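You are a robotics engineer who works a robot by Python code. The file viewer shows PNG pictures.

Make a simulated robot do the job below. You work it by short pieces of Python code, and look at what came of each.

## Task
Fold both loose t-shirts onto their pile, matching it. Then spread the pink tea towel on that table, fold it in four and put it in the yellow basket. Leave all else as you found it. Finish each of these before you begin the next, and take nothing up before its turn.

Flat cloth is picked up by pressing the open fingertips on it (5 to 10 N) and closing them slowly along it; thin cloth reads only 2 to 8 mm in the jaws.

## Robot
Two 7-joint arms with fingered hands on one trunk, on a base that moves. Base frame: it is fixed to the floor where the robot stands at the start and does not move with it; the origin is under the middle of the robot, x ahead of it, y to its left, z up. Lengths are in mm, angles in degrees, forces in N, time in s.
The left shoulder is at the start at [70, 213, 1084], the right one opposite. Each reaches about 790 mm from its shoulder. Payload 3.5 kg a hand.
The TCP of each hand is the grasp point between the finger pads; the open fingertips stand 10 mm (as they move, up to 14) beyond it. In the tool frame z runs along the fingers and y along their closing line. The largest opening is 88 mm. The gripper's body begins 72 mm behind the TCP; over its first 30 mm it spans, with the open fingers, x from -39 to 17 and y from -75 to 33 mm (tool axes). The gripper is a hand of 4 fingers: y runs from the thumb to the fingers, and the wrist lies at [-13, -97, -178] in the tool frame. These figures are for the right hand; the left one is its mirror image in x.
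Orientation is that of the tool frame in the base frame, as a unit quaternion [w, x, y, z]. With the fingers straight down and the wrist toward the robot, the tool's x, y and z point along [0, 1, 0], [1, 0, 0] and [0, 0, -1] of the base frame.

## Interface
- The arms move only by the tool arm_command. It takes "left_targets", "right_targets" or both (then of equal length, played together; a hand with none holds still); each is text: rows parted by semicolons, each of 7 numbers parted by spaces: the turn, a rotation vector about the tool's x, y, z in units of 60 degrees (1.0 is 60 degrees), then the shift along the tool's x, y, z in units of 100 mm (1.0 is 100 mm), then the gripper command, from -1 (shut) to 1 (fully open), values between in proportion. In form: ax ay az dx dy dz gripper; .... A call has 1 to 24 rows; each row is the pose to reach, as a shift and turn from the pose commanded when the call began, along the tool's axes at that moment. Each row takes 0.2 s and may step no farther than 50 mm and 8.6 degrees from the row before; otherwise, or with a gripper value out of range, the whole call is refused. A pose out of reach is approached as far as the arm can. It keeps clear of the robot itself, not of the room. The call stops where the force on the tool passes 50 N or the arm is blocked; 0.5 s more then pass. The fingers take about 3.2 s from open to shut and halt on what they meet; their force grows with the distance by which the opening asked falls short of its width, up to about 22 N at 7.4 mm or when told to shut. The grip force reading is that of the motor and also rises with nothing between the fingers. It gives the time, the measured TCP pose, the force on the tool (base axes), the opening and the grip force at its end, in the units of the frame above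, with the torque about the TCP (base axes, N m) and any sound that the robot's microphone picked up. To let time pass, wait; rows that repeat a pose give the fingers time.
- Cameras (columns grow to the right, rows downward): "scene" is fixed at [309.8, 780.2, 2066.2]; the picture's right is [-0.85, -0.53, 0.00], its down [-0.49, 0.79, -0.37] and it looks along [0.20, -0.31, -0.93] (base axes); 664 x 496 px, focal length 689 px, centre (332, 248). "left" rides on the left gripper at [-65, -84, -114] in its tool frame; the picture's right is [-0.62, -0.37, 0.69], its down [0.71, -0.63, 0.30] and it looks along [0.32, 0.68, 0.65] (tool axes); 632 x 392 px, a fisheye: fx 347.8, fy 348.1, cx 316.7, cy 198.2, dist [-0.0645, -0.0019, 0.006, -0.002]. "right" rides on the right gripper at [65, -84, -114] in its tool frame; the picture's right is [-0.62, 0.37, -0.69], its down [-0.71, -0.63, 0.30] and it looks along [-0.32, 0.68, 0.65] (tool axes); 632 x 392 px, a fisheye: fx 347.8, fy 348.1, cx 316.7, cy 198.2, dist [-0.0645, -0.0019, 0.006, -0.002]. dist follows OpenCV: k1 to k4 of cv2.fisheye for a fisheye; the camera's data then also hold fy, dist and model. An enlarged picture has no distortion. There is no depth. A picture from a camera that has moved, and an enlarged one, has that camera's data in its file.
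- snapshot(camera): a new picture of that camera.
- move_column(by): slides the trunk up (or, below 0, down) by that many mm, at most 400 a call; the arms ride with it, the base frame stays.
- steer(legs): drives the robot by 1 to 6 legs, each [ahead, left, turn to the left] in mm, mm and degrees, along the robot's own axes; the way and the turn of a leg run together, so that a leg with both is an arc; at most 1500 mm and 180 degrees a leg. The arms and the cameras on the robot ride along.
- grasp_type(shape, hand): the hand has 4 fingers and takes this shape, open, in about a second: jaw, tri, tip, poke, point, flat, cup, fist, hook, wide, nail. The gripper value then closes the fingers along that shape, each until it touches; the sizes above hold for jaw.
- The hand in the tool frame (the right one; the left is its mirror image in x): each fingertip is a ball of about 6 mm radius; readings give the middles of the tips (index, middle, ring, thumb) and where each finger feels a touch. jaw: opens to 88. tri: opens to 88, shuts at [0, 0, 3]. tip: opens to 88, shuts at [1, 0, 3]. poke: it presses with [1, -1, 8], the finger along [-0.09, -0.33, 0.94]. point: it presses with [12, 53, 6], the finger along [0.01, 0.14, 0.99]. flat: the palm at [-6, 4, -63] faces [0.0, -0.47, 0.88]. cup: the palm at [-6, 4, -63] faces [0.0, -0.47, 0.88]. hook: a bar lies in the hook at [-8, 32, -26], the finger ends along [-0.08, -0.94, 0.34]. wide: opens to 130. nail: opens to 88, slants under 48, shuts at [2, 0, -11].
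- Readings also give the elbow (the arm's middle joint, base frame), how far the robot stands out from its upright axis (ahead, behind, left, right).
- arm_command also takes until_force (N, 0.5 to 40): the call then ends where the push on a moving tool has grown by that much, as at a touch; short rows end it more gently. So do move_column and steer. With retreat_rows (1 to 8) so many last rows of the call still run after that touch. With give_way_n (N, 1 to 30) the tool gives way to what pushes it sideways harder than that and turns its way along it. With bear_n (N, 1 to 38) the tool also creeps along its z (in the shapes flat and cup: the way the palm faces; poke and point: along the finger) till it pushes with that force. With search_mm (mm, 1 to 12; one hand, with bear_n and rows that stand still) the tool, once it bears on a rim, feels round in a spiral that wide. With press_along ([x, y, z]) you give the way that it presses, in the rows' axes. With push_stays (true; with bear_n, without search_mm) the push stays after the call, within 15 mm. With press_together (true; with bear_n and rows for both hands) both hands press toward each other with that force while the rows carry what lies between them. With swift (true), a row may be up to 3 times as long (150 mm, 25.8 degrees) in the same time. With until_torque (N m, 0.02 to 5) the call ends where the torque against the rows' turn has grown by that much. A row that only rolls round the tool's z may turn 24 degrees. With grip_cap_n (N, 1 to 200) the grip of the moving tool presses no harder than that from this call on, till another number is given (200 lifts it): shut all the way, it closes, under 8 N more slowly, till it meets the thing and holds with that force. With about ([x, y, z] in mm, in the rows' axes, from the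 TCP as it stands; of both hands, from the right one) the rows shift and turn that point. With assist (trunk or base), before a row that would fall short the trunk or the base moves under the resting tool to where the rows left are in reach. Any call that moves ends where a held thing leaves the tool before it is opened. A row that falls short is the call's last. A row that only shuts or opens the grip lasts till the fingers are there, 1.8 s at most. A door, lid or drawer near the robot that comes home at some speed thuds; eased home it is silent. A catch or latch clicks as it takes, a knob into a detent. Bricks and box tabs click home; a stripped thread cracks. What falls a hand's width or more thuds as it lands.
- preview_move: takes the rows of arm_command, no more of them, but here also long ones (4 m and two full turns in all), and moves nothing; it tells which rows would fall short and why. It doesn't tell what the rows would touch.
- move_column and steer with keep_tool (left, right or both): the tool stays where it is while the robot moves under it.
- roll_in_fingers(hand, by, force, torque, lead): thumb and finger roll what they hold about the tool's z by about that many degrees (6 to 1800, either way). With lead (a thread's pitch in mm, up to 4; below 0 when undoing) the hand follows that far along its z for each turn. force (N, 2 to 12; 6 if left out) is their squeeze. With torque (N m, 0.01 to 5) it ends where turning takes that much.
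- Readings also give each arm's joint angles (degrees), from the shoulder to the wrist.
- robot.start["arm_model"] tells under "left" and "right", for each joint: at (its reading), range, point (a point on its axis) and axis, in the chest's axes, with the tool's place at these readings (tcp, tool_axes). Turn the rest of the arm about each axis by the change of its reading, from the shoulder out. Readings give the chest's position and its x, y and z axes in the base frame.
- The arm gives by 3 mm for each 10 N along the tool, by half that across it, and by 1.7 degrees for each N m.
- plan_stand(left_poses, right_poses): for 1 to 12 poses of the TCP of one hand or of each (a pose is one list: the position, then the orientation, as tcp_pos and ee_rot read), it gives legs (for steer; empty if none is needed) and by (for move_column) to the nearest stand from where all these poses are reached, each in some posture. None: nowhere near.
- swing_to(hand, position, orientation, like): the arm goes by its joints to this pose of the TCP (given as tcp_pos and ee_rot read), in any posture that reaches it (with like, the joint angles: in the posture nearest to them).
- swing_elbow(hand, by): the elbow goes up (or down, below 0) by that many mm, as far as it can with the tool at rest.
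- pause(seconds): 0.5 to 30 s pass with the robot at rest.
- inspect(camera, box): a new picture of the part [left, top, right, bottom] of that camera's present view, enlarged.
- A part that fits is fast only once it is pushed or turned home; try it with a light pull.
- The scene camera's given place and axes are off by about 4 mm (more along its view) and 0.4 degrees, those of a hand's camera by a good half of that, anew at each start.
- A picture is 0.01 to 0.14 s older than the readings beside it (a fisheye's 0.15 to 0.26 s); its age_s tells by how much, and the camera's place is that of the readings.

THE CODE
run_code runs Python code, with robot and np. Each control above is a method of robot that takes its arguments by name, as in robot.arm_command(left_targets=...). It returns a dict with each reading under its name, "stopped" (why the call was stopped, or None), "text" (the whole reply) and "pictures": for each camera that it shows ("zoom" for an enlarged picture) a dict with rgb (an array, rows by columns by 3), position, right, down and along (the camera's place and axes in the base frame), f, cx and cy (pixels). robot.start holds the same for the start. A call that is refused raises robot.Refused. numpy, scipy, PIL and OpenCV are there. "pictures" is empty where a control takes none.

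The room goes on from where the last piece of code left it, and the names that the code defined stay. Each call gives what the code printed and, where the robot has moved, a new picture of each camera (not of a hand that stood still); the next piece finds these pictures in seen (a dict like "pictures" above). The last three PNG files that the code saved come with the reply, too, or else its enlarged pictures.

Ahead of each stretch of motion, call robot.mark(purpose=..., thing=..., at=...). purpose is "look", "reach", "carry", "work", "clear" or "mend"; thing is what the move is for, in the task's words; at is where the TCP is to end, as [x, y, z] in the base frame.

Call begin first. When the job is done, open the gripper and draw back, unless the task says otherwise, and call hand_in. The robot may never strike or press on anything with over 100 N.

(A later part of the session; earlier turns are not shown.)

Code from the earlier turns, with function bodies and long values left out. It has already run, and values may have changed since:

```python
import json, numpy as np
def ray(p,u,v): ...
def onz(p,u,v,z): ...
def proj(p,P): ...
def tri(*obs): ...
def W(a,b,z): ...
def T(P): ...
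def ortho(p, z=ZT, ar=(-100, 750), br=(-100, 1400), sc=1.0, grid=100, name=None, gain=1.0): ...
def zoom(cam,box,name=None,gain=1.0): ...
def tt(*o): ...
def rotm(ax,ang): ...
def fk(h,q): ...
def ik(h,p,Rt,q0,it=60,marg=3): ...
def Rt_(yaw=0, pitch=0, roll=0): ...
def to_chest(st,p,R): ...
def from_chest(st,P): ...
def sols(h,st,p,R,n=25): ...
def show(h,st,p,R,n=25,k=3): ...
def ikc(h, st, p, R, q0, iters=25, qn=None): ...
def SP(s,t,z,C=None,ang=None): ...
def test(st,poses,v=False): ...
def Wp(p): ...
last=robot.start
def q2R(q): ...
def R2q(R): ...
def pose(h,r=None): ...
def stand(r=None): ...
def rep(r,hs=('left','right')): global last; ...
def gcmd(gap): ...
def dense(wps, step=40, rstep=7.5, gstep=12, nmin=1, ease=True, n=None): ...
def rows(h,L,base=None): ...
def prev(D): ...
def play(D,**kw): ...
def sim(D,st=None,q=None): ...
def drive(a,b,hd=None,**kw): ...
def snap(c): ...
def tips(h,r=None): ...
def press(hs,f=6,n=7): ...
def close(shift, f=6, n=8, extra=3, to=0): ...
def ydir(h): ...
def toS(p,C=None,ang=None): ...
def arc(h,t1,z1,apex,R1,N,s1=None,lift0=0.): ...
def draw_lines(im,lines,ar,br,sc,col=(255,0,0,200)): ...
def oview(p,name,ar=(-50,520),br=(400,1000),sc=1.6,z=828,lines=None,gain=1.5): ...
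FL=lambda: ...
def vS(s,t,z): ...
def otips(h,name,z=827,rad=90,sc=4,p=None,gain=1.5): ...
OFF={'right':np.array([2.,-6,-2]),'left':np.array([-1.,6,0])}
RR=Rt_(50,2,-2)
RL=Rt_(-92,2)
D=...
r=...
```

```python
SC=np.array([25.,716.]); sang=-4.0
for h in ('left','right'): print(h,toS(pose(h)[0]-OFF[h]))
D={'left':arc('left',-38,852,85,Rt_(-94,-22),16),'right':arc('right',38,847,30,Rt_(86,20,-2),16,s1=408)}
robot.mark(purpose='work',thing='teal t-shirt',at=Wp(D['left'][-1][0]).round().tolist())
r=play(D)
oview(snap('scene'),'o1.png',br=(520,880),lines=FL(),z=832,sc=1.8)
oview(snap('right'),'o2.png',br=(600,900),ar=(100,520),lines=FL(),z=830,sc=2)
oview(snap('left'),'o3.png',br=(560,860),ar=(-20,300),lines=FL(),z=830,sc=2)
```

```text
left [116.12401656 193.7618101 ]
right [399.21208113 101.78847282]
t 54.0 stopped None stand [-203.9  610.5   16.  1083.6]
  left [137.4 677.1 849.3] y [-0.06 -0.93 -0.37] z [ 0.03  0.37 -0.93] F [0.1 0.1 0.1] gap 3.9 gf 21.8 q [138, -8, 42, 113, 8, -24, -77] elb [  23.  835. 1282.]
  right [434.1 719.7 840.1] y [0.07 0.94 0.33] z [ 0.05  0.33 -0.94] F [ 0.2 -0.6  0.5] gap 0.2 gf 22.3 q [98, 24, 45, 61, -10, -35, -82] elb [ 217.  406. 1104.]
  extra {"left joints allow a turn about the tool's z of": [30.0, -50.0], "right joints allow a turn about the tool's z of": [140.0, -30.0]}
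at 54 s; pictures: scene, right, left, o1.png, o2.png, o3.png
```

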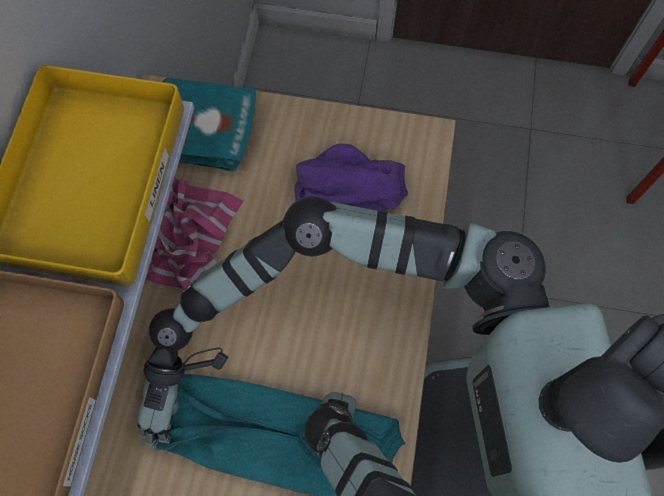

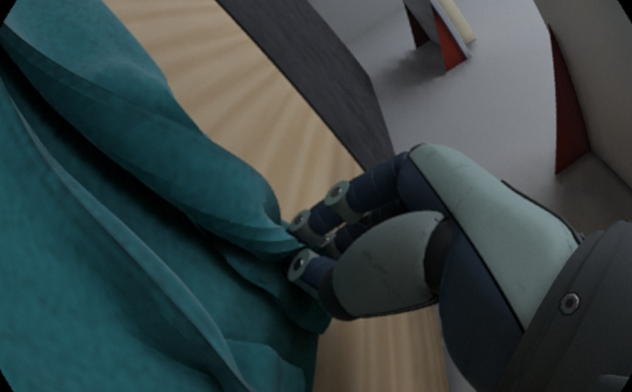

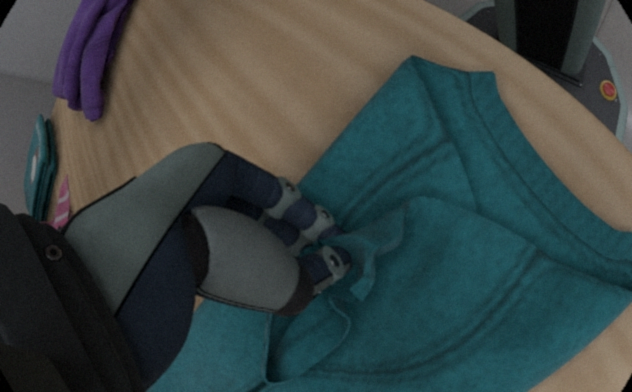

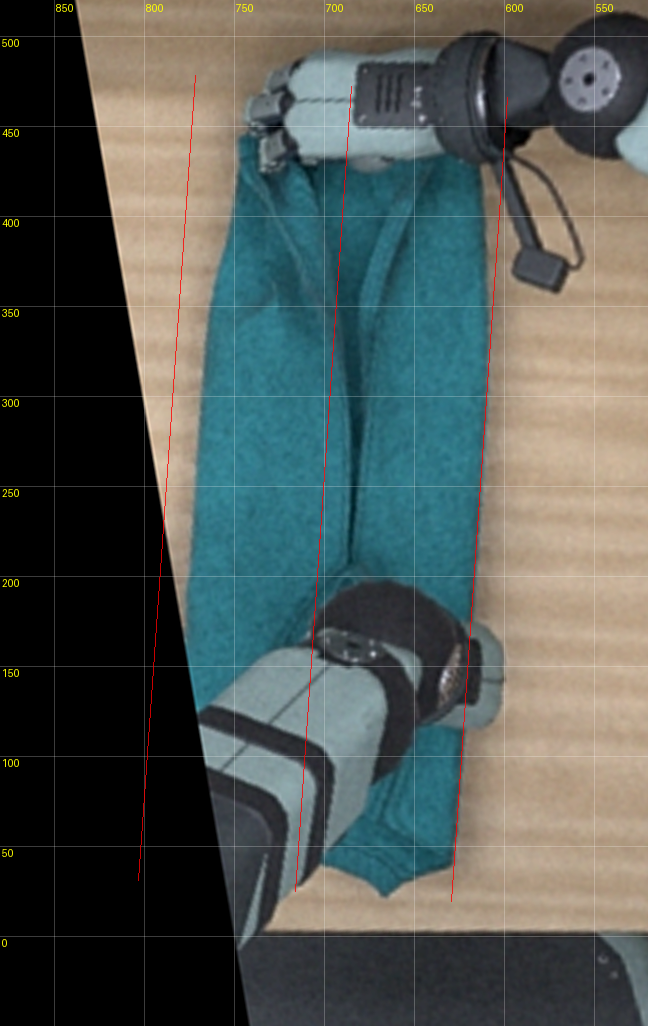

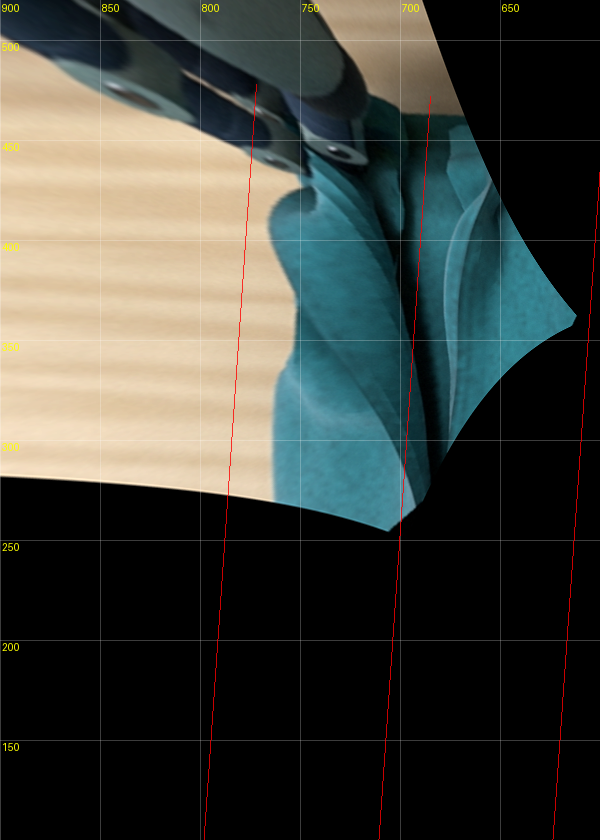

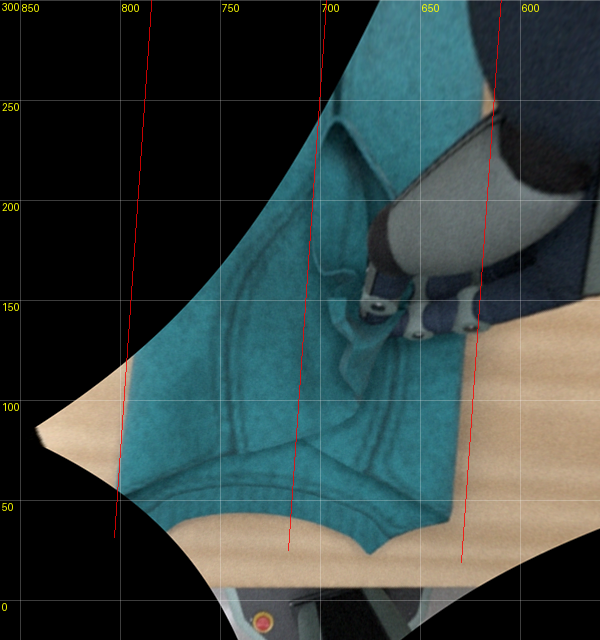

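```python
def PS(h,s,t,z): return SP(s,t,z)+OFF[h]
robot.mark(purpose='work',thing='teal t-shirt',at=Wp(SP(116,-12,850)).round().tolist())
D=dense({'left':[(PS('left',116,10,905),Rt_(-94,-15)),(PS('left',116,70,936),Rt_(-94,-10)),(PS('left',116,108,926),Rt_(-94,-8)),(PS('left',116,70,922),Rt_(-94,-12)),(PS('left',116,20,892),Rt_(-94,-18)),(PS('left',116,-12,851),Rt_(-94,-22))],
         'right':[(PS('right',408,58,856),Rt_(82,15,-2)),(PS('right',407,82,860),Rt_(76,10,-2)),(PS('right',406,100,850),Rt_(72,8,-2)),(PS('right',407,88,853),Rt_(76,10,-2)),(PS('right',409,74,851),Rt_(82,15,-2)),(PS('right',410,66,844),Rt_(86,20,-2))]},step=26)
r=play(D)
oview(snap('scene'),'o1.png',br=(520,880),lines=FL(),z=832,sc=1.8)
oview(snap('right'),'o2.png',br=(600,900),ar=(100,520),lines=FL(),z=830,sc=2)
oview(snap('left'),'o3.png',br=(560,860),ar=(-20,300),lines=FL(),z=830,sc=2)
```

```text
t 57.3 stopped None stand [-203.9  610.6   16.  1083.3]
  left [138.6 701.3 851.6] y [-0.07 -0.93 -0.37] z [ 0.02  0.37 -0.93] F [-0.   0.2  0.3] gap 3.7 gf 22.2 q [138, -5, 40, 115, 9, -24, -81] elb [  19.  853. 1284.]
  right [441.  747.4 842.2] y [0.07 0.94 0.34] z [ 0.06  0.34 -0.94] F [-0.2 -0.5  0.3] gap 0.0 gf 22.0 q [97, 20, 46, 56, -11, -35, -80] elb [ 219.  430. 1098.]
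  extra {"left joints allow a turn about the tool's z of": [40.0, -50.0], "right joints allow a turn about the tool's z of": [130.0, -20.0]}
at 58 s; pictures: scene, right, left, o1.png, o2.png, o3.png
```

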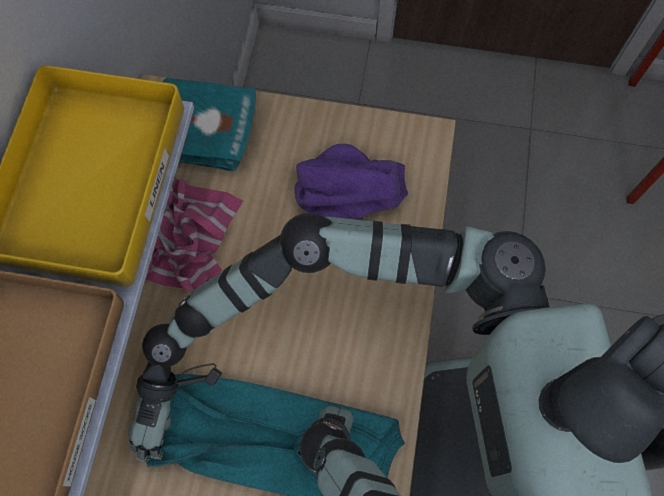

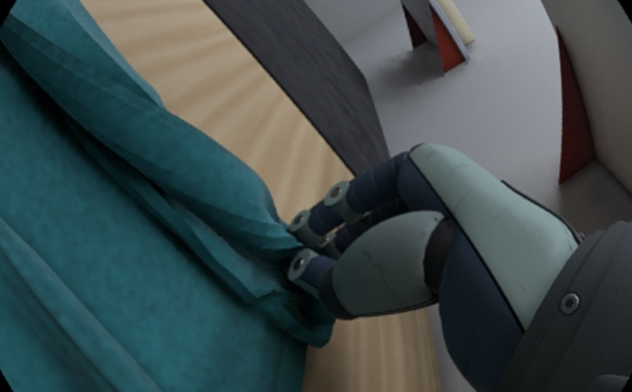

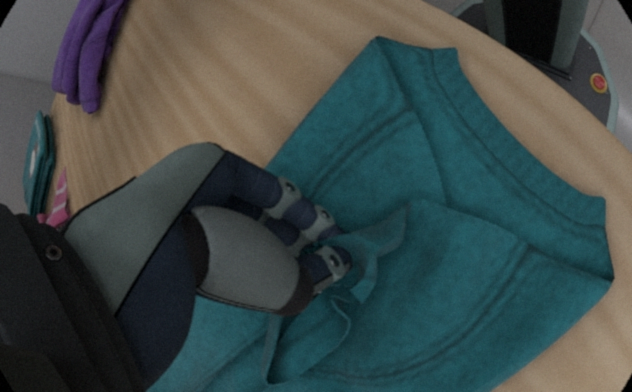

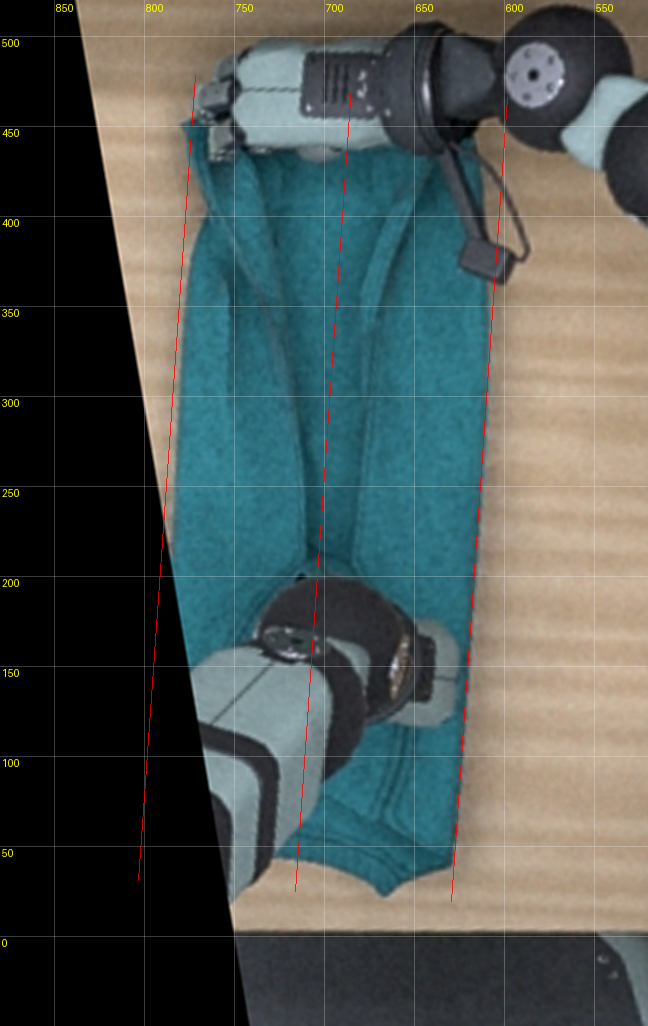

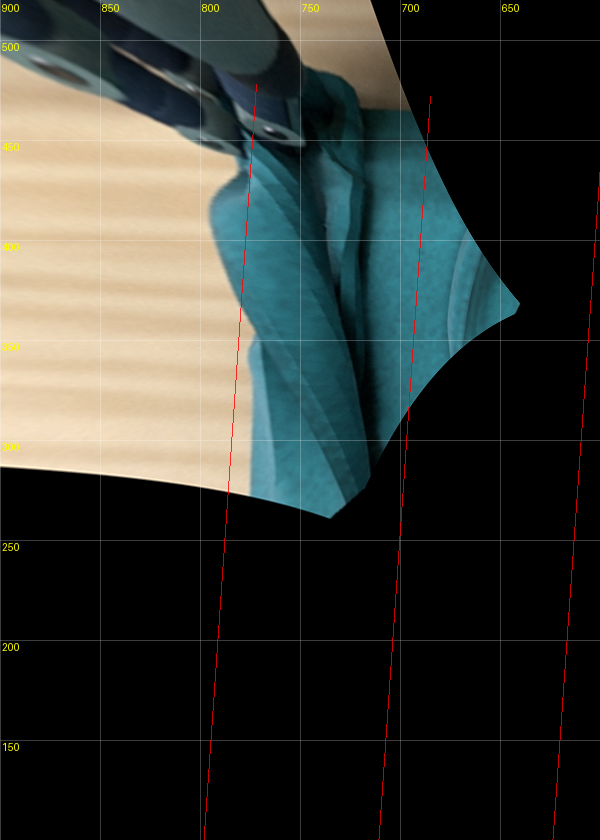

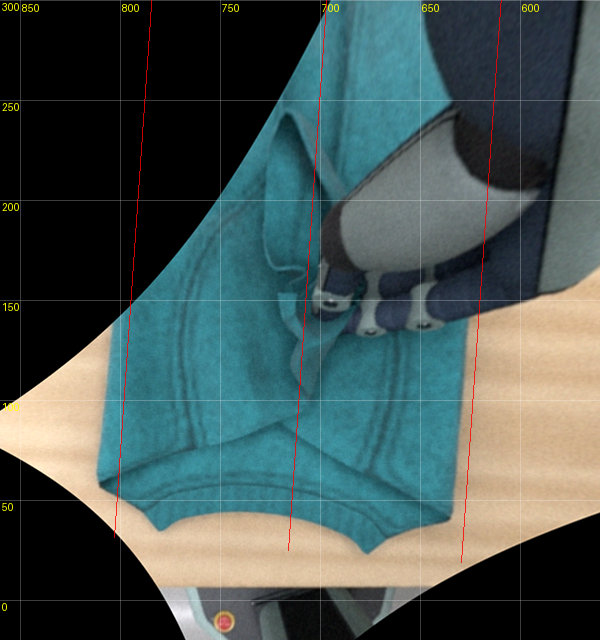

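```python
pR,R_R=pose('right'); pL,R_L=pose('left')
robot.mark(purpose='clear',thing='teal t-shirt',at=Wp(pL+vS(0,-60,90)).round().tolist())
D=dense({'left':[(pL+vS(0,-6,1),R_L,18),(pL+vS(0,-28,2),R_L,34),(pL+vS(0,-58,16),R_L,38),(pL+vS(10,-62,50),Rt_(-85,-15),38),(pL+vS(50,0,105),Rt_(-60,0),38)],
         'right':[(pR+vS(0,-6,2),R_R,18),(pR+vS(0,-20,5),R_R,34),(pR+vS(0,-36,22),R_R,38),(pR+vS(-15,-70,50),Rt_(75,12),38),(pR+vS(-70,-140,95),Rt_(50,5),38)]},step=26,gstep=5.5)
r=play(D)
robot.mark(purpose='reach',thing='teal t-shirt',at=Wp(SP(425,0,838)).round().tolist())
```

```text
t 61.0 stopped None stand [-203.9  610.5   16.  1083.1]
  left [188.7 698.1 957. ] y [ 0.5  -0.87 -0.01] z [-0.    0.01 -1.  ] F [-0.2  0.2  0. ] gap 35.9 gf 0.1 q [143, 16, 44, 118, 8, -16, -56] elb [ -35.  951. 1302.]
  right [361.7 612.  937. ] y [0.64 0.77 0.09] z [ 0.06  0.07 -1.  ] F [ 0.1 -0.2  0. ] gap 37.2 gf 0.0 q [137, 40, 38, 109, 24, -3, -54] elb [ 144.  310. 1241.]
  extra {"left joints allow a turn about the tool's z of": [120.0, -90.0], "right joints allow a turn about the tool's z of": [140.0, -200.0]}
at 61 s; pictures: scene, right, left
```

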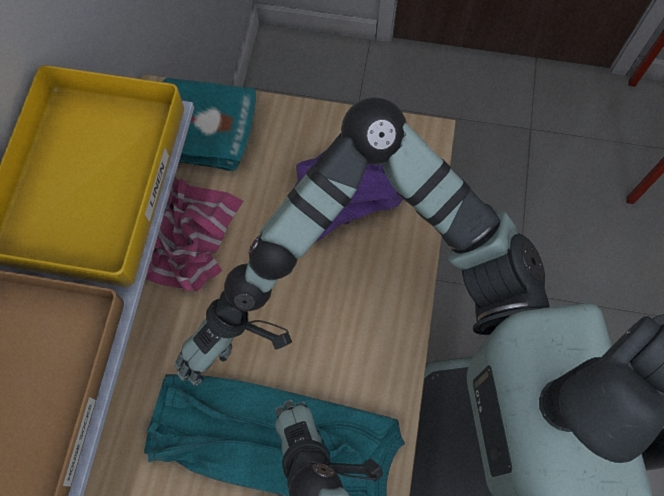

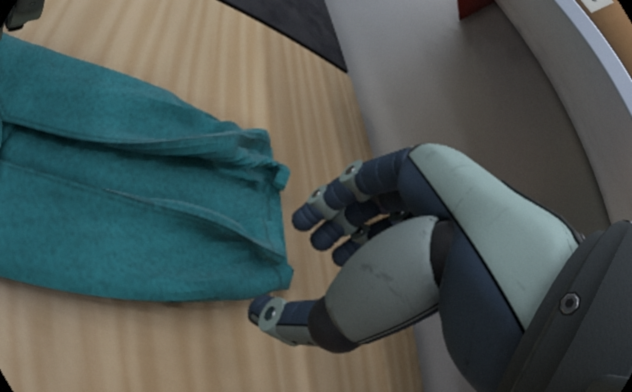

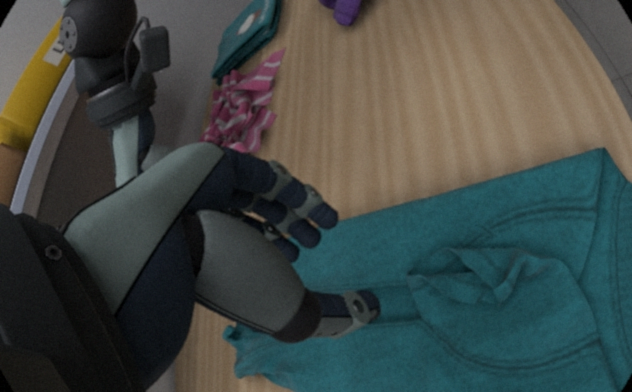

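```python
P7=dict(seen)
oview(seen['scene'],'o1.png',br=(560,850),ar=(0,520),lines=FL(),z=832,sc=1.9)
zoom('right',[150,100,330,320],'z0.png',1.6)
oview(seen['right'],'o2.png',br=(580,820),ar=(280,520),lines=FL(),z=830,sc=3.2)
```

```text
at 61 s; pictures: o1.png, z0.png, o2.png
```

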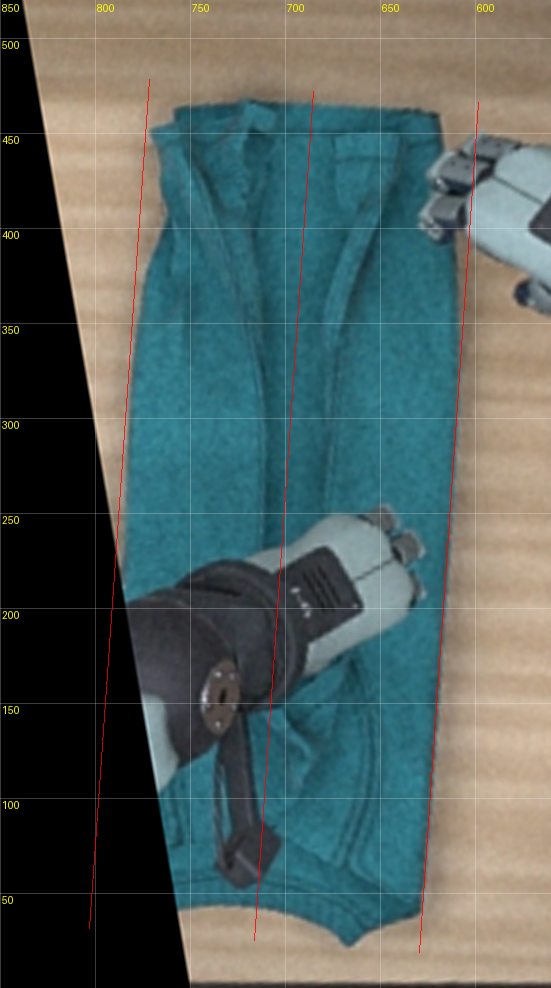

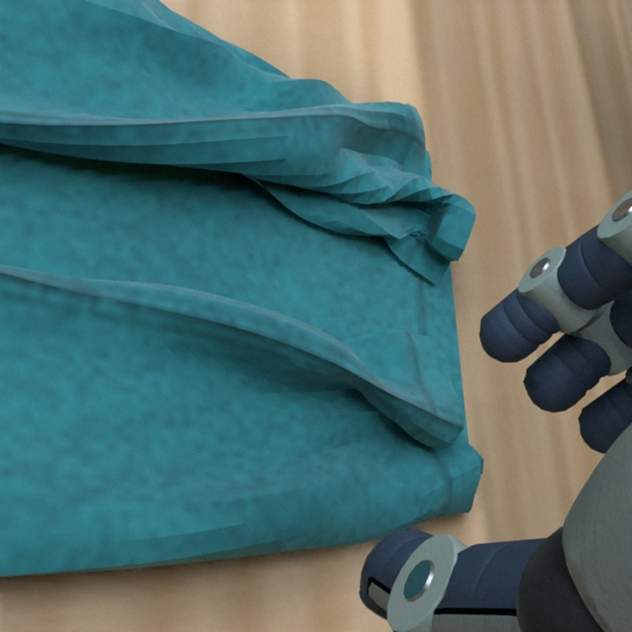

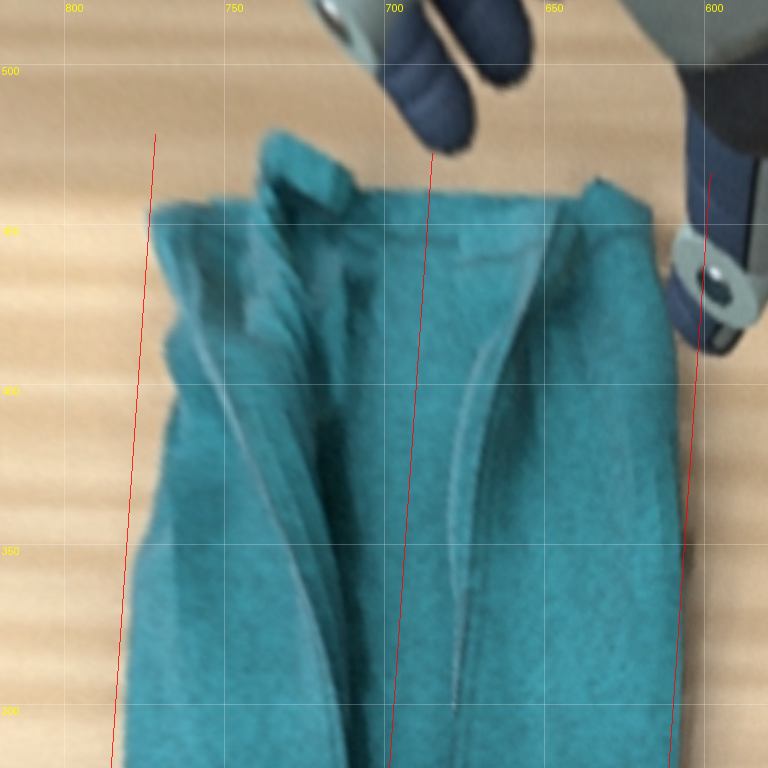

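```python
robot.mark(purpose='reach',thing='teal t-shirt',at=Wp(SP(40,0,838)).round().tolist())
r=drive(-278,735,-4)
OFF={'right':np.array([-2.,-4,-2]),'left':np.array([0.,4,0])}
RR=Rt_(-4+12,2,-8); RL=Rt_(-4-12,2,8)
print(RR[:,2],RL[:,2])
D=dense({'right':[(PS('right',120,-130,925),Rt_(15,2,-5),36),(PS('right',42,-66,868),RR,36)],'left':[(PS('left',70,50,925),Rt_(-40,2,5),36),(PS('left',42,66,868),RL,36)]})
r=prev(D); sim(D)
```

```text
t 62.9 stopped None stand [-282.8  737.4   -3.6 1083.2]
  left [118.9 680.5 957. ] y [ 0.17 -0.98 -0.01] z [ 0.    0.01 -1.  ] F [-0.1  0.1  0.1] gap 35.9 gf 0.2 q [143, 16, 44, 118, 8, -16, -56] elb [  -4.  993. 1302.]
  right [252.5 540.7 937.7] y [0.86 0.5  0.09] z [ 0.08  0.04 -1.  ] F [ 0.  -0.4  0. ] gap 37.2 gf 0.1 q [137, 40, 38, 109, 24, -4, -54] elb [ -55.  329. 1241.]
[ 0.05359268 -0.13300888 -0.98966482] [ 0.07158237  0.12425578 -0.98966482]
preview N 10 : left hand would fall short: row 7, 8, 9, 10 (row 7: joint 4 at its end (1 is at the shoulder); short by 9.0 mm and 4.0 degrees; the last pose is in reach with the trunk moved by 100.0 mm; with assist the robot looks for a place from which the rows are in reach)
right hand would fall short: row 8, 9, 10 (row 8: joint 4 at its end (1 is at the shoulder); short by 32.0 mm and 2.0 degrees; the last pose is in reach with the trunk moved by 50.0 mm; with assist the robot looks for a place from which the rows are in reach)
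left fingertips at the last pose, as now bent (base frame): [[296.0, 733.0, 865.0], [294.0, 747.0, 866.0], [293.0, 760.0, 871.0], [246.0, 733.0, 864.0]]
right fingertips at the last pose, as now bent (base frame): [[333.0, 618.0, 863.0], [340.0, 606.0, 865.0], [347.0, 594.0, 870.0], [292.0, 588.0, 863.0]]
right 0 [244. 541. 938.] [136.  41.  39. 110.  27.  -2. -54.] elb [ -61.  330. 1238.] wr [ 151.  477. 1107.] e 0 m 34
right 4 [158. 564. 928.] [138.  41.  50. 132.  49.  15. -28.] elb [ -67.  332. 1247.] wr [  58.  531. 1102.] e 0 m 12
right 8 [ 70. 632. 876.] [121.  11.  70. 141.  81.  19.  25.] elb [  25.  474. 1229.] wr [ -14.  640. 1053.] e 18 m 3
right 9 [ 60. 643. 866.] [122.   4.  69. 141.  81.  19.  32.] elb [  27.  510. 1232.] wr [ -25.  656. 1042.] e 17 m 3
left 0 [118. 689. 957.] [141.  19.  47. 118.  13. -15. -56.] elb [  -3. 1007. 1294.] wr [ 107.  785. 1135.] e 0 m 26
left 4 [104. 755. 935.] [136.  30.  61. 137.  43.  11. -31.] elb [  -0. 1059. 1268.] wr [  36.  829. 1111.] e 0 m 7
left 8 [ 76. 782. 877.] [121.  10.  72. 141.  81.  20.  23.] elb [  56.  951. 1228.] wr [  -9.  791. 1054.] e 16 m 3
left 9 [ 72. 783. 868.] [122.   5.  69. 141.  81.  20.  31.] elb [  54.  927. 1232.] wr [ -16.  785. 1044.] e 15 m 3
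at 63 s; pictures: scene, right, left
```

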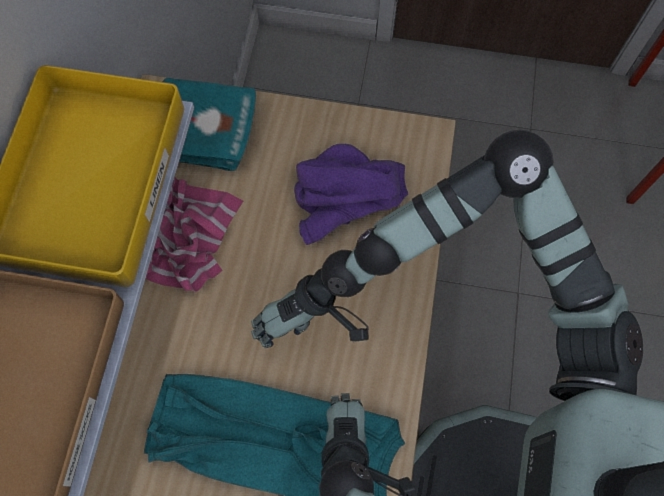

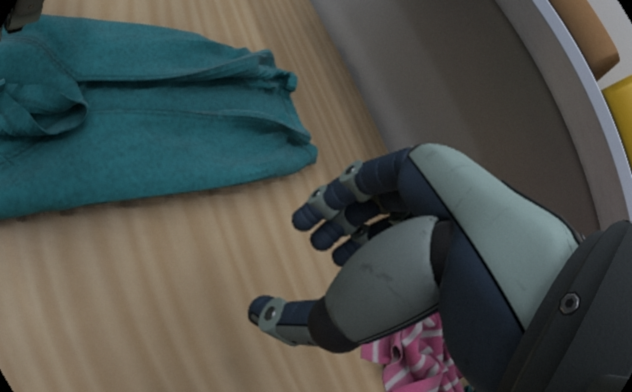

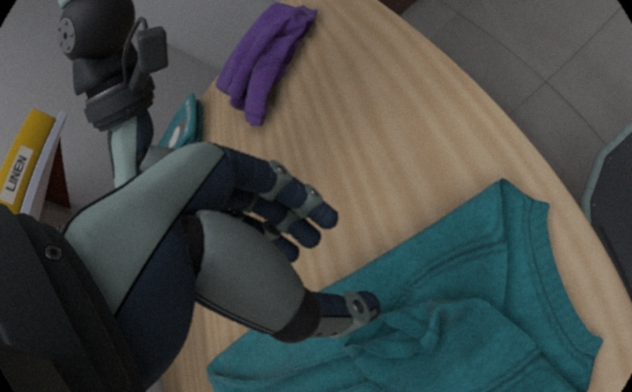

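```python
st=(*stand()[:3],1183)
print(test(st,{'right':[(SP(42,-66,836),RR),(SP(130,-66,950),RR),(SP(230,-66,985),RR),(SP(392,-66,855),Rt_(8,6,-8))],'left':[(SP(42,66,836),RL),(SP(130,66,950),RL),(SP(230,66,985),RL),(SP(392,66,855),Rt_(-16,6,8))]},True))
r=rep(robot.move_column(by=100))
D=dense({'right':[(PS('right',110,-120,950),Rt_(15,2,-5),36),(PS('right',42,-66,868),RR,36)],'left':[(PS('left',62,60,950),Rt_(-32,2,5),36),(PS('left',42,66,868),RL,36)]})
r=prev(D)
if 'every row is in reach' in r['text']:
    r=play(D); otips('right','o1.png',z=827); otips('left','o2.png',z=829)
```

```text
right [ 62. 647. 836.] q [  31.   36.  103.  134.   -1.   96. -116.] elb [-100.  358.  970.] wr [ -41.  645. 1010.] 10
right [150. 641. 950.] q [  30.   18.  133.  129.  -16.  109. -160.] elb [-72. 441. 944.] wr [  46.  638. 1125.] 6
right [250. 634. 985.] q [  39.    6.  144.  108.  -12.  104. -169.] elb [-26. 491. 968.] wr [ 141.  643. 1156.] -10
right [411. 623. 855.] q [ 72.   7. 103.  42.  37.  34. -94.] elb [  55.  492. 1101.] wr [ 296.  619. 1022.] 30
left [ 72. 779. 836.] q [  32.   36.  102.  133.   -4.   95. -118.] elb [ -52. 1088.  972.] wr [ -31.  796. 1010.] 11
left [159. 773. 950.] q [  29.   16.  134.  128.  -15.  109. -160.] elb [-40. 997. 941.] wr [  57.  789. 1124.] 6
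left [259. 766. 985.] q [  39.    6.  144.  108.  -12.  104. -169.] elb [  2. 944. 969.] wr [ 150.  772. 1156.] -10
left [421. 754. 855.] q [ 73.   6. 103.  40.  37.  33. -95.] elb [  82.  929. 1102.] wr [ 307.  775. 1022.] 29
-10
t 64.7 stopped None stand [-283.   737.6   -3.6 1183.6]
  left [ 119.7  680.4 1056. ] y [ 0.17 -0.98 -0.01] z [ 0.    0.01 -1.  ] F [-0.2  0.1  0. ] gap 35.9 gf 0.1 q [143, 16, 44, 118, 8, -16, -56] elb [  -4.  993. 1402.]
  right [ 253.1  540.  1035.9] y [0.86 0.5  0.09] z [ 0.08  0.04 -1.  ] F [-0.  -0.3  0.1] gap 37.2 gf 0.0 q [137, 40, 38, 109, 24, -3, -54] elb [ -55.  330. 1341.]
preview N 11 : left hand would fall short: row 11 (row 11: the arm would meet the other arm; short by 7.0 mm and 1.0 degrees; another posture of the arm reaches the last pose; with assist the robot looks for a place from which the rows are in reach)
right hand would fall short: row 10, 11 (row 10: the arm would meet the other arm; short by 6.0 mm and 0.0 degrees; another posture of the arm reaches the last pose; with assist the robot looks for a place from which the rows are in reach)
left fingertips at the last pose, as now bent (base frame): [[296.0, 732.0, 866.0], [294.0, 746.0, 867.0], [292.0, 760.0, 872.0], [245.0, 733.0, 865.0]]
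right fingertips at the last pose, as now bent (base frame): [[333.0, 618.0, 864.0], [339.0, 606.0, 866.0], [346.0, 594.0, 871.0], [292.0, 588.0, 864.0]]
at 65 s; pictures: scene, right, left
```

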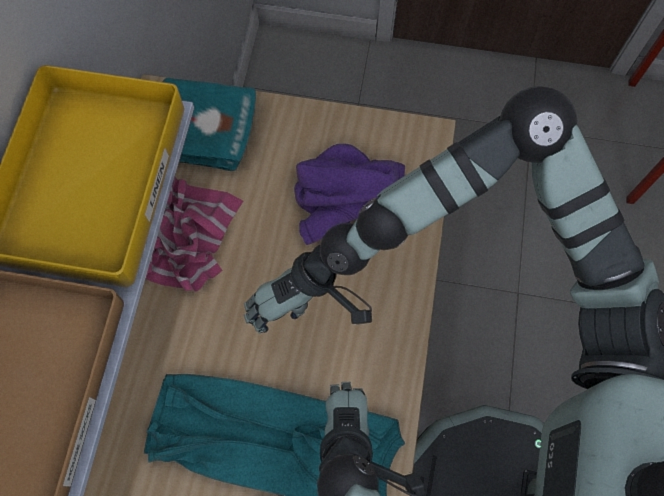

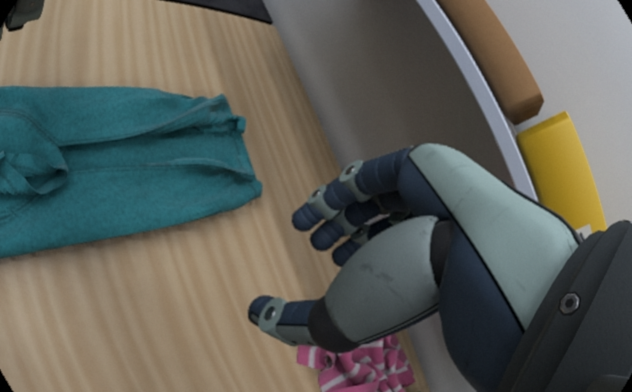

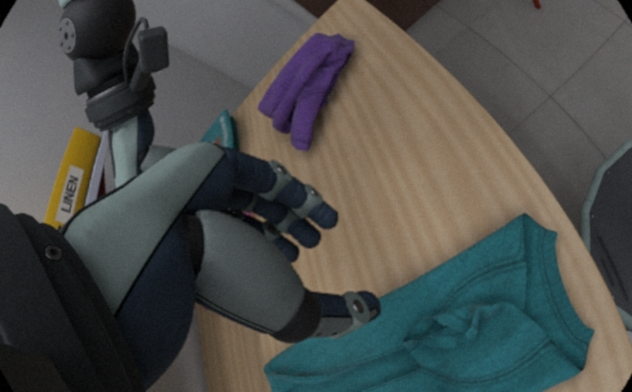

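```python
RR=Rt_(-4+14,2,8); RL=Rt_(-4-14,2,-8)
D=dense({'right':[(PS('right',110,-120,950),Rt_(15,2,5),36),(PS('right',42,-66,868),RR,36)],'left':[(PS('left',62,60,950),Rt_(-32,2,-5),36),(PS('left',42,66,868),RL,36)]})
r=prev(D)
if 'every row is in reach' in r['text']:
    r=play(D); otips('right','o1.png',z=827); otips('left','o2.png',z=829)
```

```text
preview N 11 : every row is in reach
left fingertips at the last pose, as now bent (base frame): [[295.0, 731.0, 867.0], [295.0, 744.0, 864.0], [293.0, 759.0, 865.0], [245.0, 733.0, 864.0]]
right fingertips at the last pose, as now bent (base frame): [[331.0, 619.0, 866.0], [339.0, 608.0, 864.0], [347.0, 596.0, 865.0], [292.0, 588.0, 864.0]]
t 68.0 stopped None stand [-283.   737.6   -3.6 1183.6]
  right [ 60.5 643.4 867.2] y [0.98 0.17 0.04] z [ 0.01  0.14 -0.99] F [ 0.1 -0.2  0. ] gap 36.6 gf 0.0 q [113, 8, 38, 142, 40, 58, 14] elb [  53.  476. 1280.]
  left [ 71.2 781.7 868.9] y [ 0.95 -0.31  0.03] z [-0.01 -0.15 -0.99] F [-0.2  0.2  0. ] gap 35.4 gf 0.0 q [116, 9, 33, 142, 30, 57, 4] elb [  79.  956. 1290.]
  extra {"left joints allow a turn about the tool's z of": [0.0, 0.0], "right joints allow a turn about the tool's z of": [0.0, 0.0]}
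at 68 s; pictures: scene, right, left, o1.png, o2.png
```

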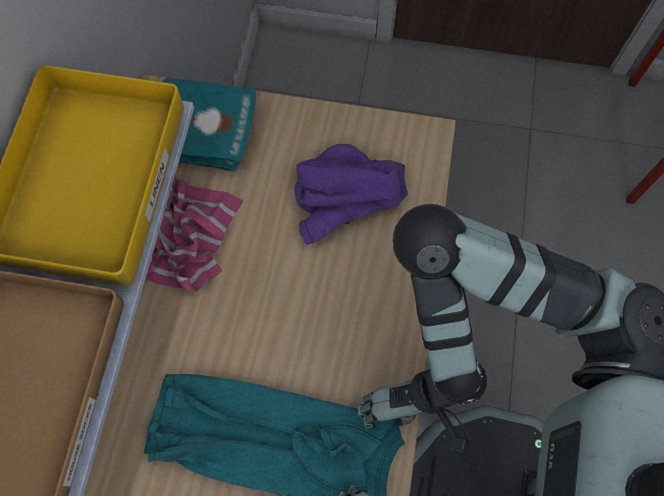

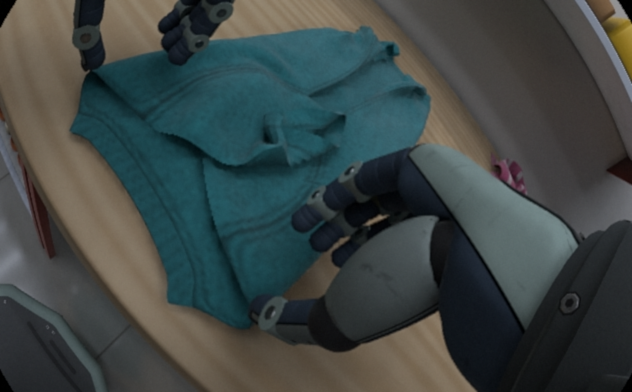

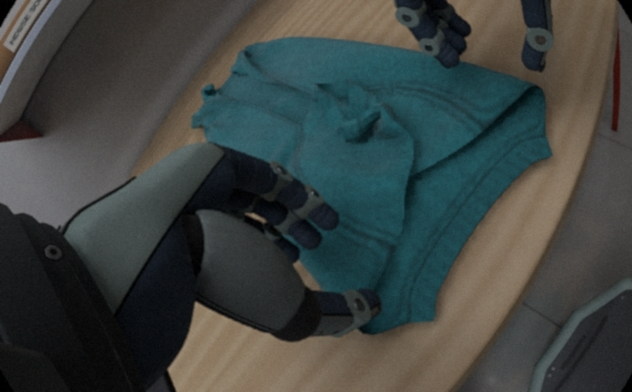

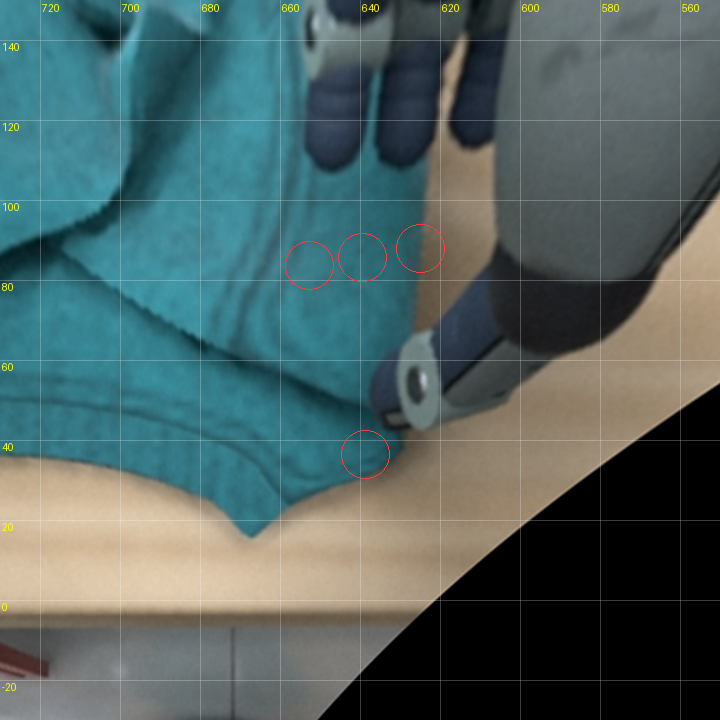

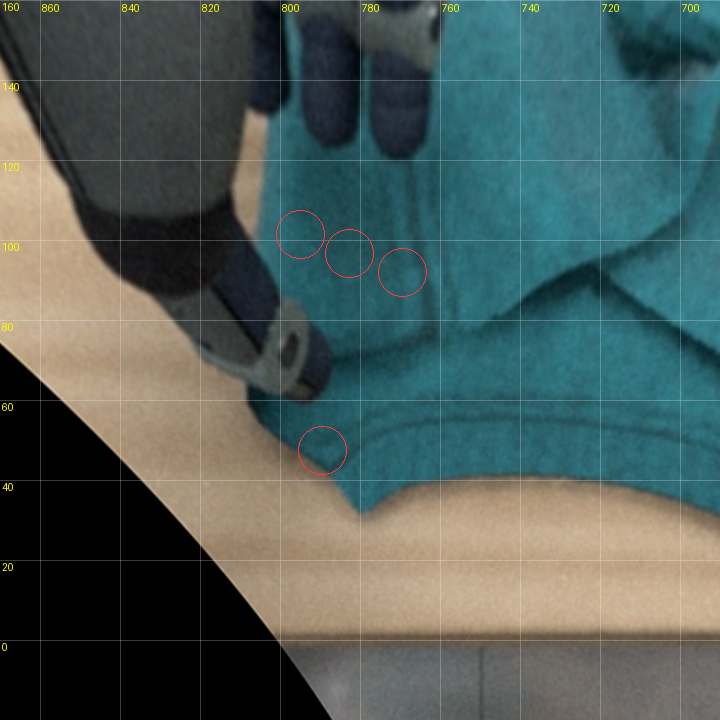

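```python
OFF={'right':np.array([-4.,-1,-2]),'left':np.array([1.,3,0])}
RR=Rt_(10,3,8); RL=Rt_(-18,3,-8)
pR,_=pose('right'); pL,_=pose('left')
D=dense({'right':[(np.array([pR[0]+2,pR[1]+4,843]),RR,36)],'left':[(np.array([pL[0]+5,pL[1],845]),RL,36)]},step=15)
r=play(D)
robot.mark(purpose='work',thing='teal t-shirt',at=Wp(pose('right')[0]).round().tolist())
r=press(['left','right'],n=6,f=7)
if not r['stopped']:
    r=close({'right':12*ydir('right'),'left':12*ydir('left')},n=9,extra=4,f=7)
    print(r['left_fingertips'],r['right_fingertips'])
zoom('right',[190,170,400,380],'z0.png',1.6); zoom('left',[240,170,450,380],'z1.png',1.4);
oview(snap('scene'),'o1.png',br=(560,850),ar=(-20,520),lines=FL(),z=832,sc=1.8)
for h in ('left','right'): print(h,toS(pose(h)[0]-OFF[h]))
```

```text
t 68.9 stopped None stand [-282.9  737.7   -3.6 1183.6]
  right [ 62.9 647.1 843. ] y [0.98 0.17 0.05] z [ 0.03  0.14 -0.99] F [ 0.1 -0.5  0. ] gap 36.6 gf 0.0 q [108, 8, 36, 138, 36, 62, 7] elb [  62.  472. 1251.]
  left [ 76.6 782.8 844.7] y [ 0.95 -0.31  0.05] z [ 0.   -0.14 -0.99] F [-0.2  0.4 -0.1] gap 35.4 gf 0.0 q [110, 11, 31, 138, 24, 60, -5] elb [  88.  967. 1261.]
  extra {"left joints allow a turn about the tool's z of": [0.0, 0.0], "right joints allow a turn about the tool's z of": [0.0, 0.0]}
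t 70.7 stopped None stand [-283.   737.6   -3.6 1183.8]
  left [ 77.  780.6 833.2] y [ 0.95 -0.31  0.05] z [ 0.01 -0.14 -0.99] F [0.  0.9 3.8] gap 35.4 gf 0.0 q [108, 12, 30, 136, 21, 61, -9] elb [  91.  967. 1248.]
  right [ 63.5 648.9 832.4] y [0.98 0.17 0.06] z [ 0.03  0.14 -0.99] F [-0.  -0.9  4.8] gap 36.6 gf 0.1 q [106, 8, 35, 136, 33, 63, 4] elb [  64.  470. 1239.]
  extra {'left_mean force': [-0.07, 0.33, 1.02], 'right_mean force': [0.32, -0.38, 1.75], "left joints allow a turn about the tool's z of": [0.0, 0.0], "right joints allow a turn about the tool's z of": [0.0, 0.0]}
t 74.0 stopped None stand [-283.   737.6   -3.6 1183.8]
  right [ 75.1 651.3 833.3] y [0.98 0.17 0.06] z [ 0.03  0.14 -0.99] F [0.7 0.8 7.5] gap 5.6 gf 21.9 q [106, 9, 34, 134, 30, 60, 0] elb [  63.  466. 1244.]
  left [ 88.  775.7 832.2] y [ 0.95 -0.31  0.06] z [ 0.01 -0.15 -0.99] F [-0.9 -1.8  8.4] gap 3.6 gf 21.9 q [108, 12, 30, 134, 19, 59, -10] elb [  91.  967. 1249.]
  extra {'left_mean force': [-0.54, -0.85, 7.17], 'right_mean force': [0.34, -0.06, 7.48], "left joints allow a turn about the tool's z of": [0.0, 0.0], "right joints allow a turn about the tool's z of": [0.0, 0.0]}
[[-6.2, 7.2, 2.8], [10.8, 5.9, 2.0], [22.9, 6.3, -2.4], [0.1, 0.0, -1.1]] [[5.4, 9.7, 2.8], [-8.9, 7.5, 2.9], [-24.6, 4.3, -0.3], [3.2, -2.0, -0.1]]
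left [57.88002136 60.87312586]
right [ 58.41339428 -59.79157894]
at 75 s; pictures: scene, right, left, z0.png, z1.png, o1.png
```

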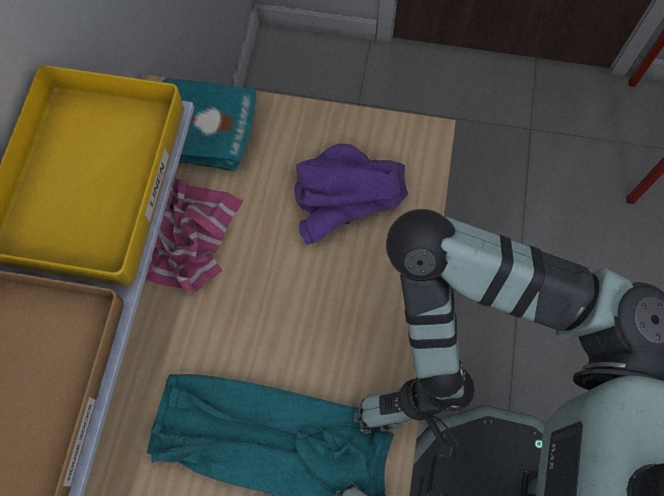

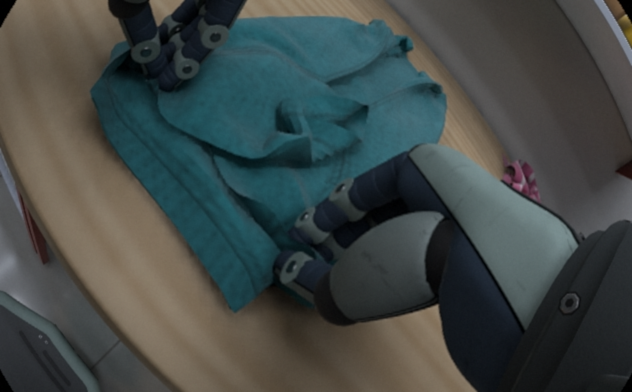

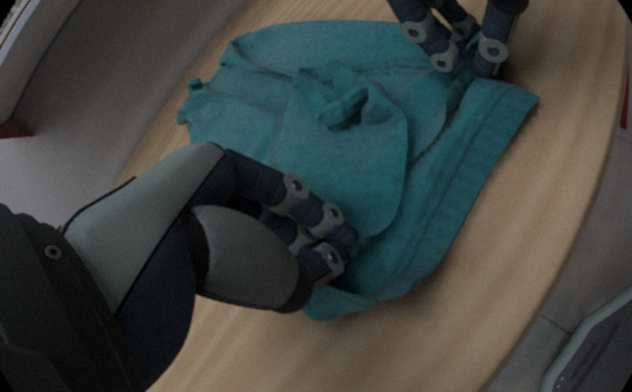

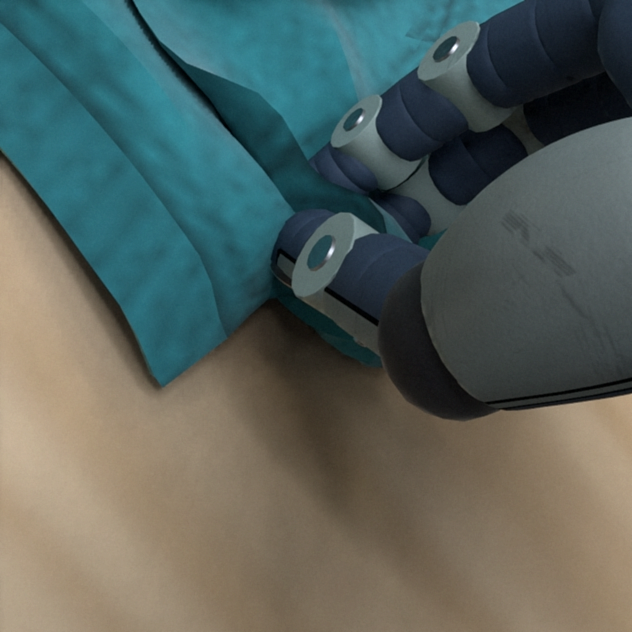

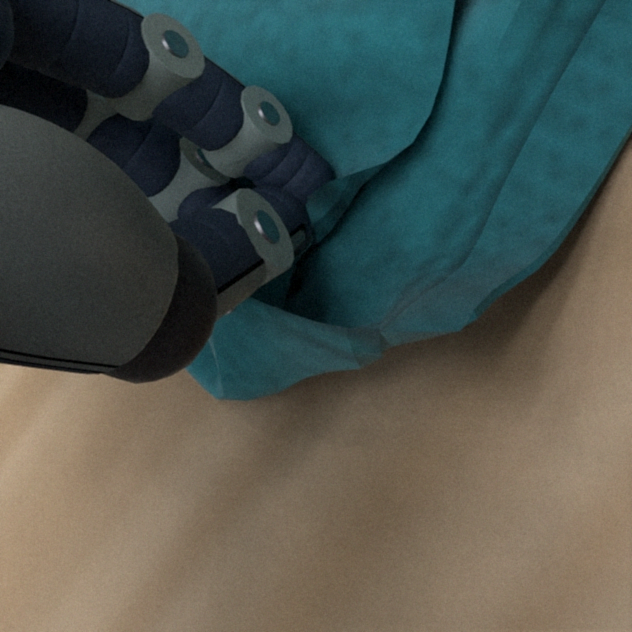

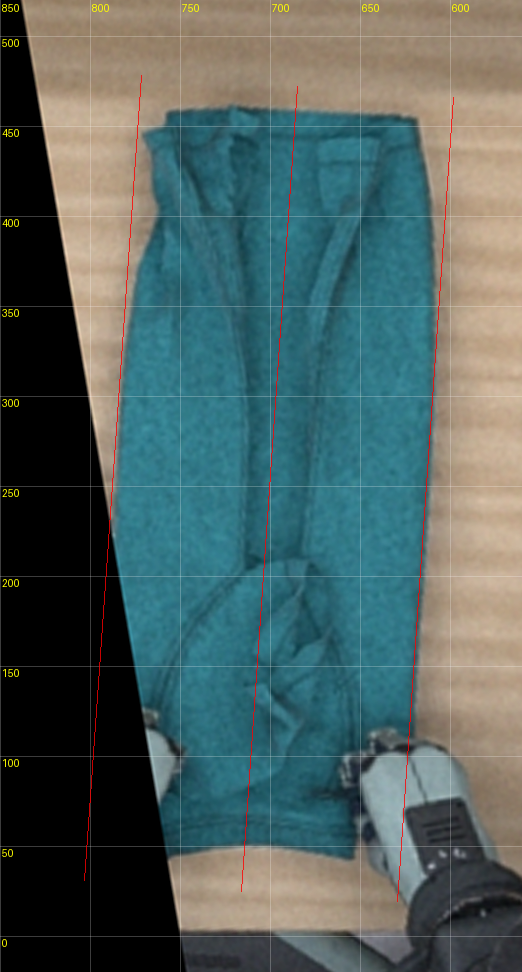

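```python
def arc2(h,s1,t1,z1,apex,R1,N):
    return arc(h,t1,z1,apex,R1,N,s1=s1)
DF={'left':arc2('left',382,62,858,135,Rt_(-18,4,-8),20),'right':arc2('right',382,-62,858,135,Rt_(10,4,8),20)}
r=prev(DF)
robot.mark(purpose='work',thing='teal t-shirt',at=Wp(DF['left'][-1][0]).round().tolist())
if 'every row is in reach' in r['text']: r=play({h:L[:4] for h,L in DF.items()})
```

```text
preview N 20 : every row is in reach
left fingertips at the last pose, as now bent (base frame): [[601.0, 832.0, 853.0], [601.0, 849.0, 852.0], [599.0, 863.0, 854.0], [596.0, 839.0, 856.0]]
right fingertips at the last pose, as now bent (base frame): [[636.0, 724.0, 849.0], [642.0, 713.0, 849.0], [647.0, 698.0, 848.0], [628.0, 716.0, 851.0]]
t 77.1 stopped None stand [-283.   737.6   -3.6 1183.5]
  left [118.2 774.5 895.7] y [ 0.95 -0.31  0.05] z [ 0.01 -0.15 -0.99] F [-0.2 -0.   0. ] gap 2.4 gf 21.7 q [122, 14, 34, 137, 26, 46, -3] elb [  64.  980. 1318.]
  right [105.3 648.1 895.4] y [0.98 0.17 0.05] z [ 0.03  0.15 -0.99] F [ 0.1  0.1 -0.3] gap 5.4 gf 22.3 q [120, 13, 38, 137, 33, 47, 2] elb [  36.  448. 1311.]
  extra {"left joints allow a turn about the tool's z of": [0.0, 0.0], "right joints allow a turn about the tool's z of": [0.0, 0.0]}
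at 77 s; pictures: scene, right, left
```

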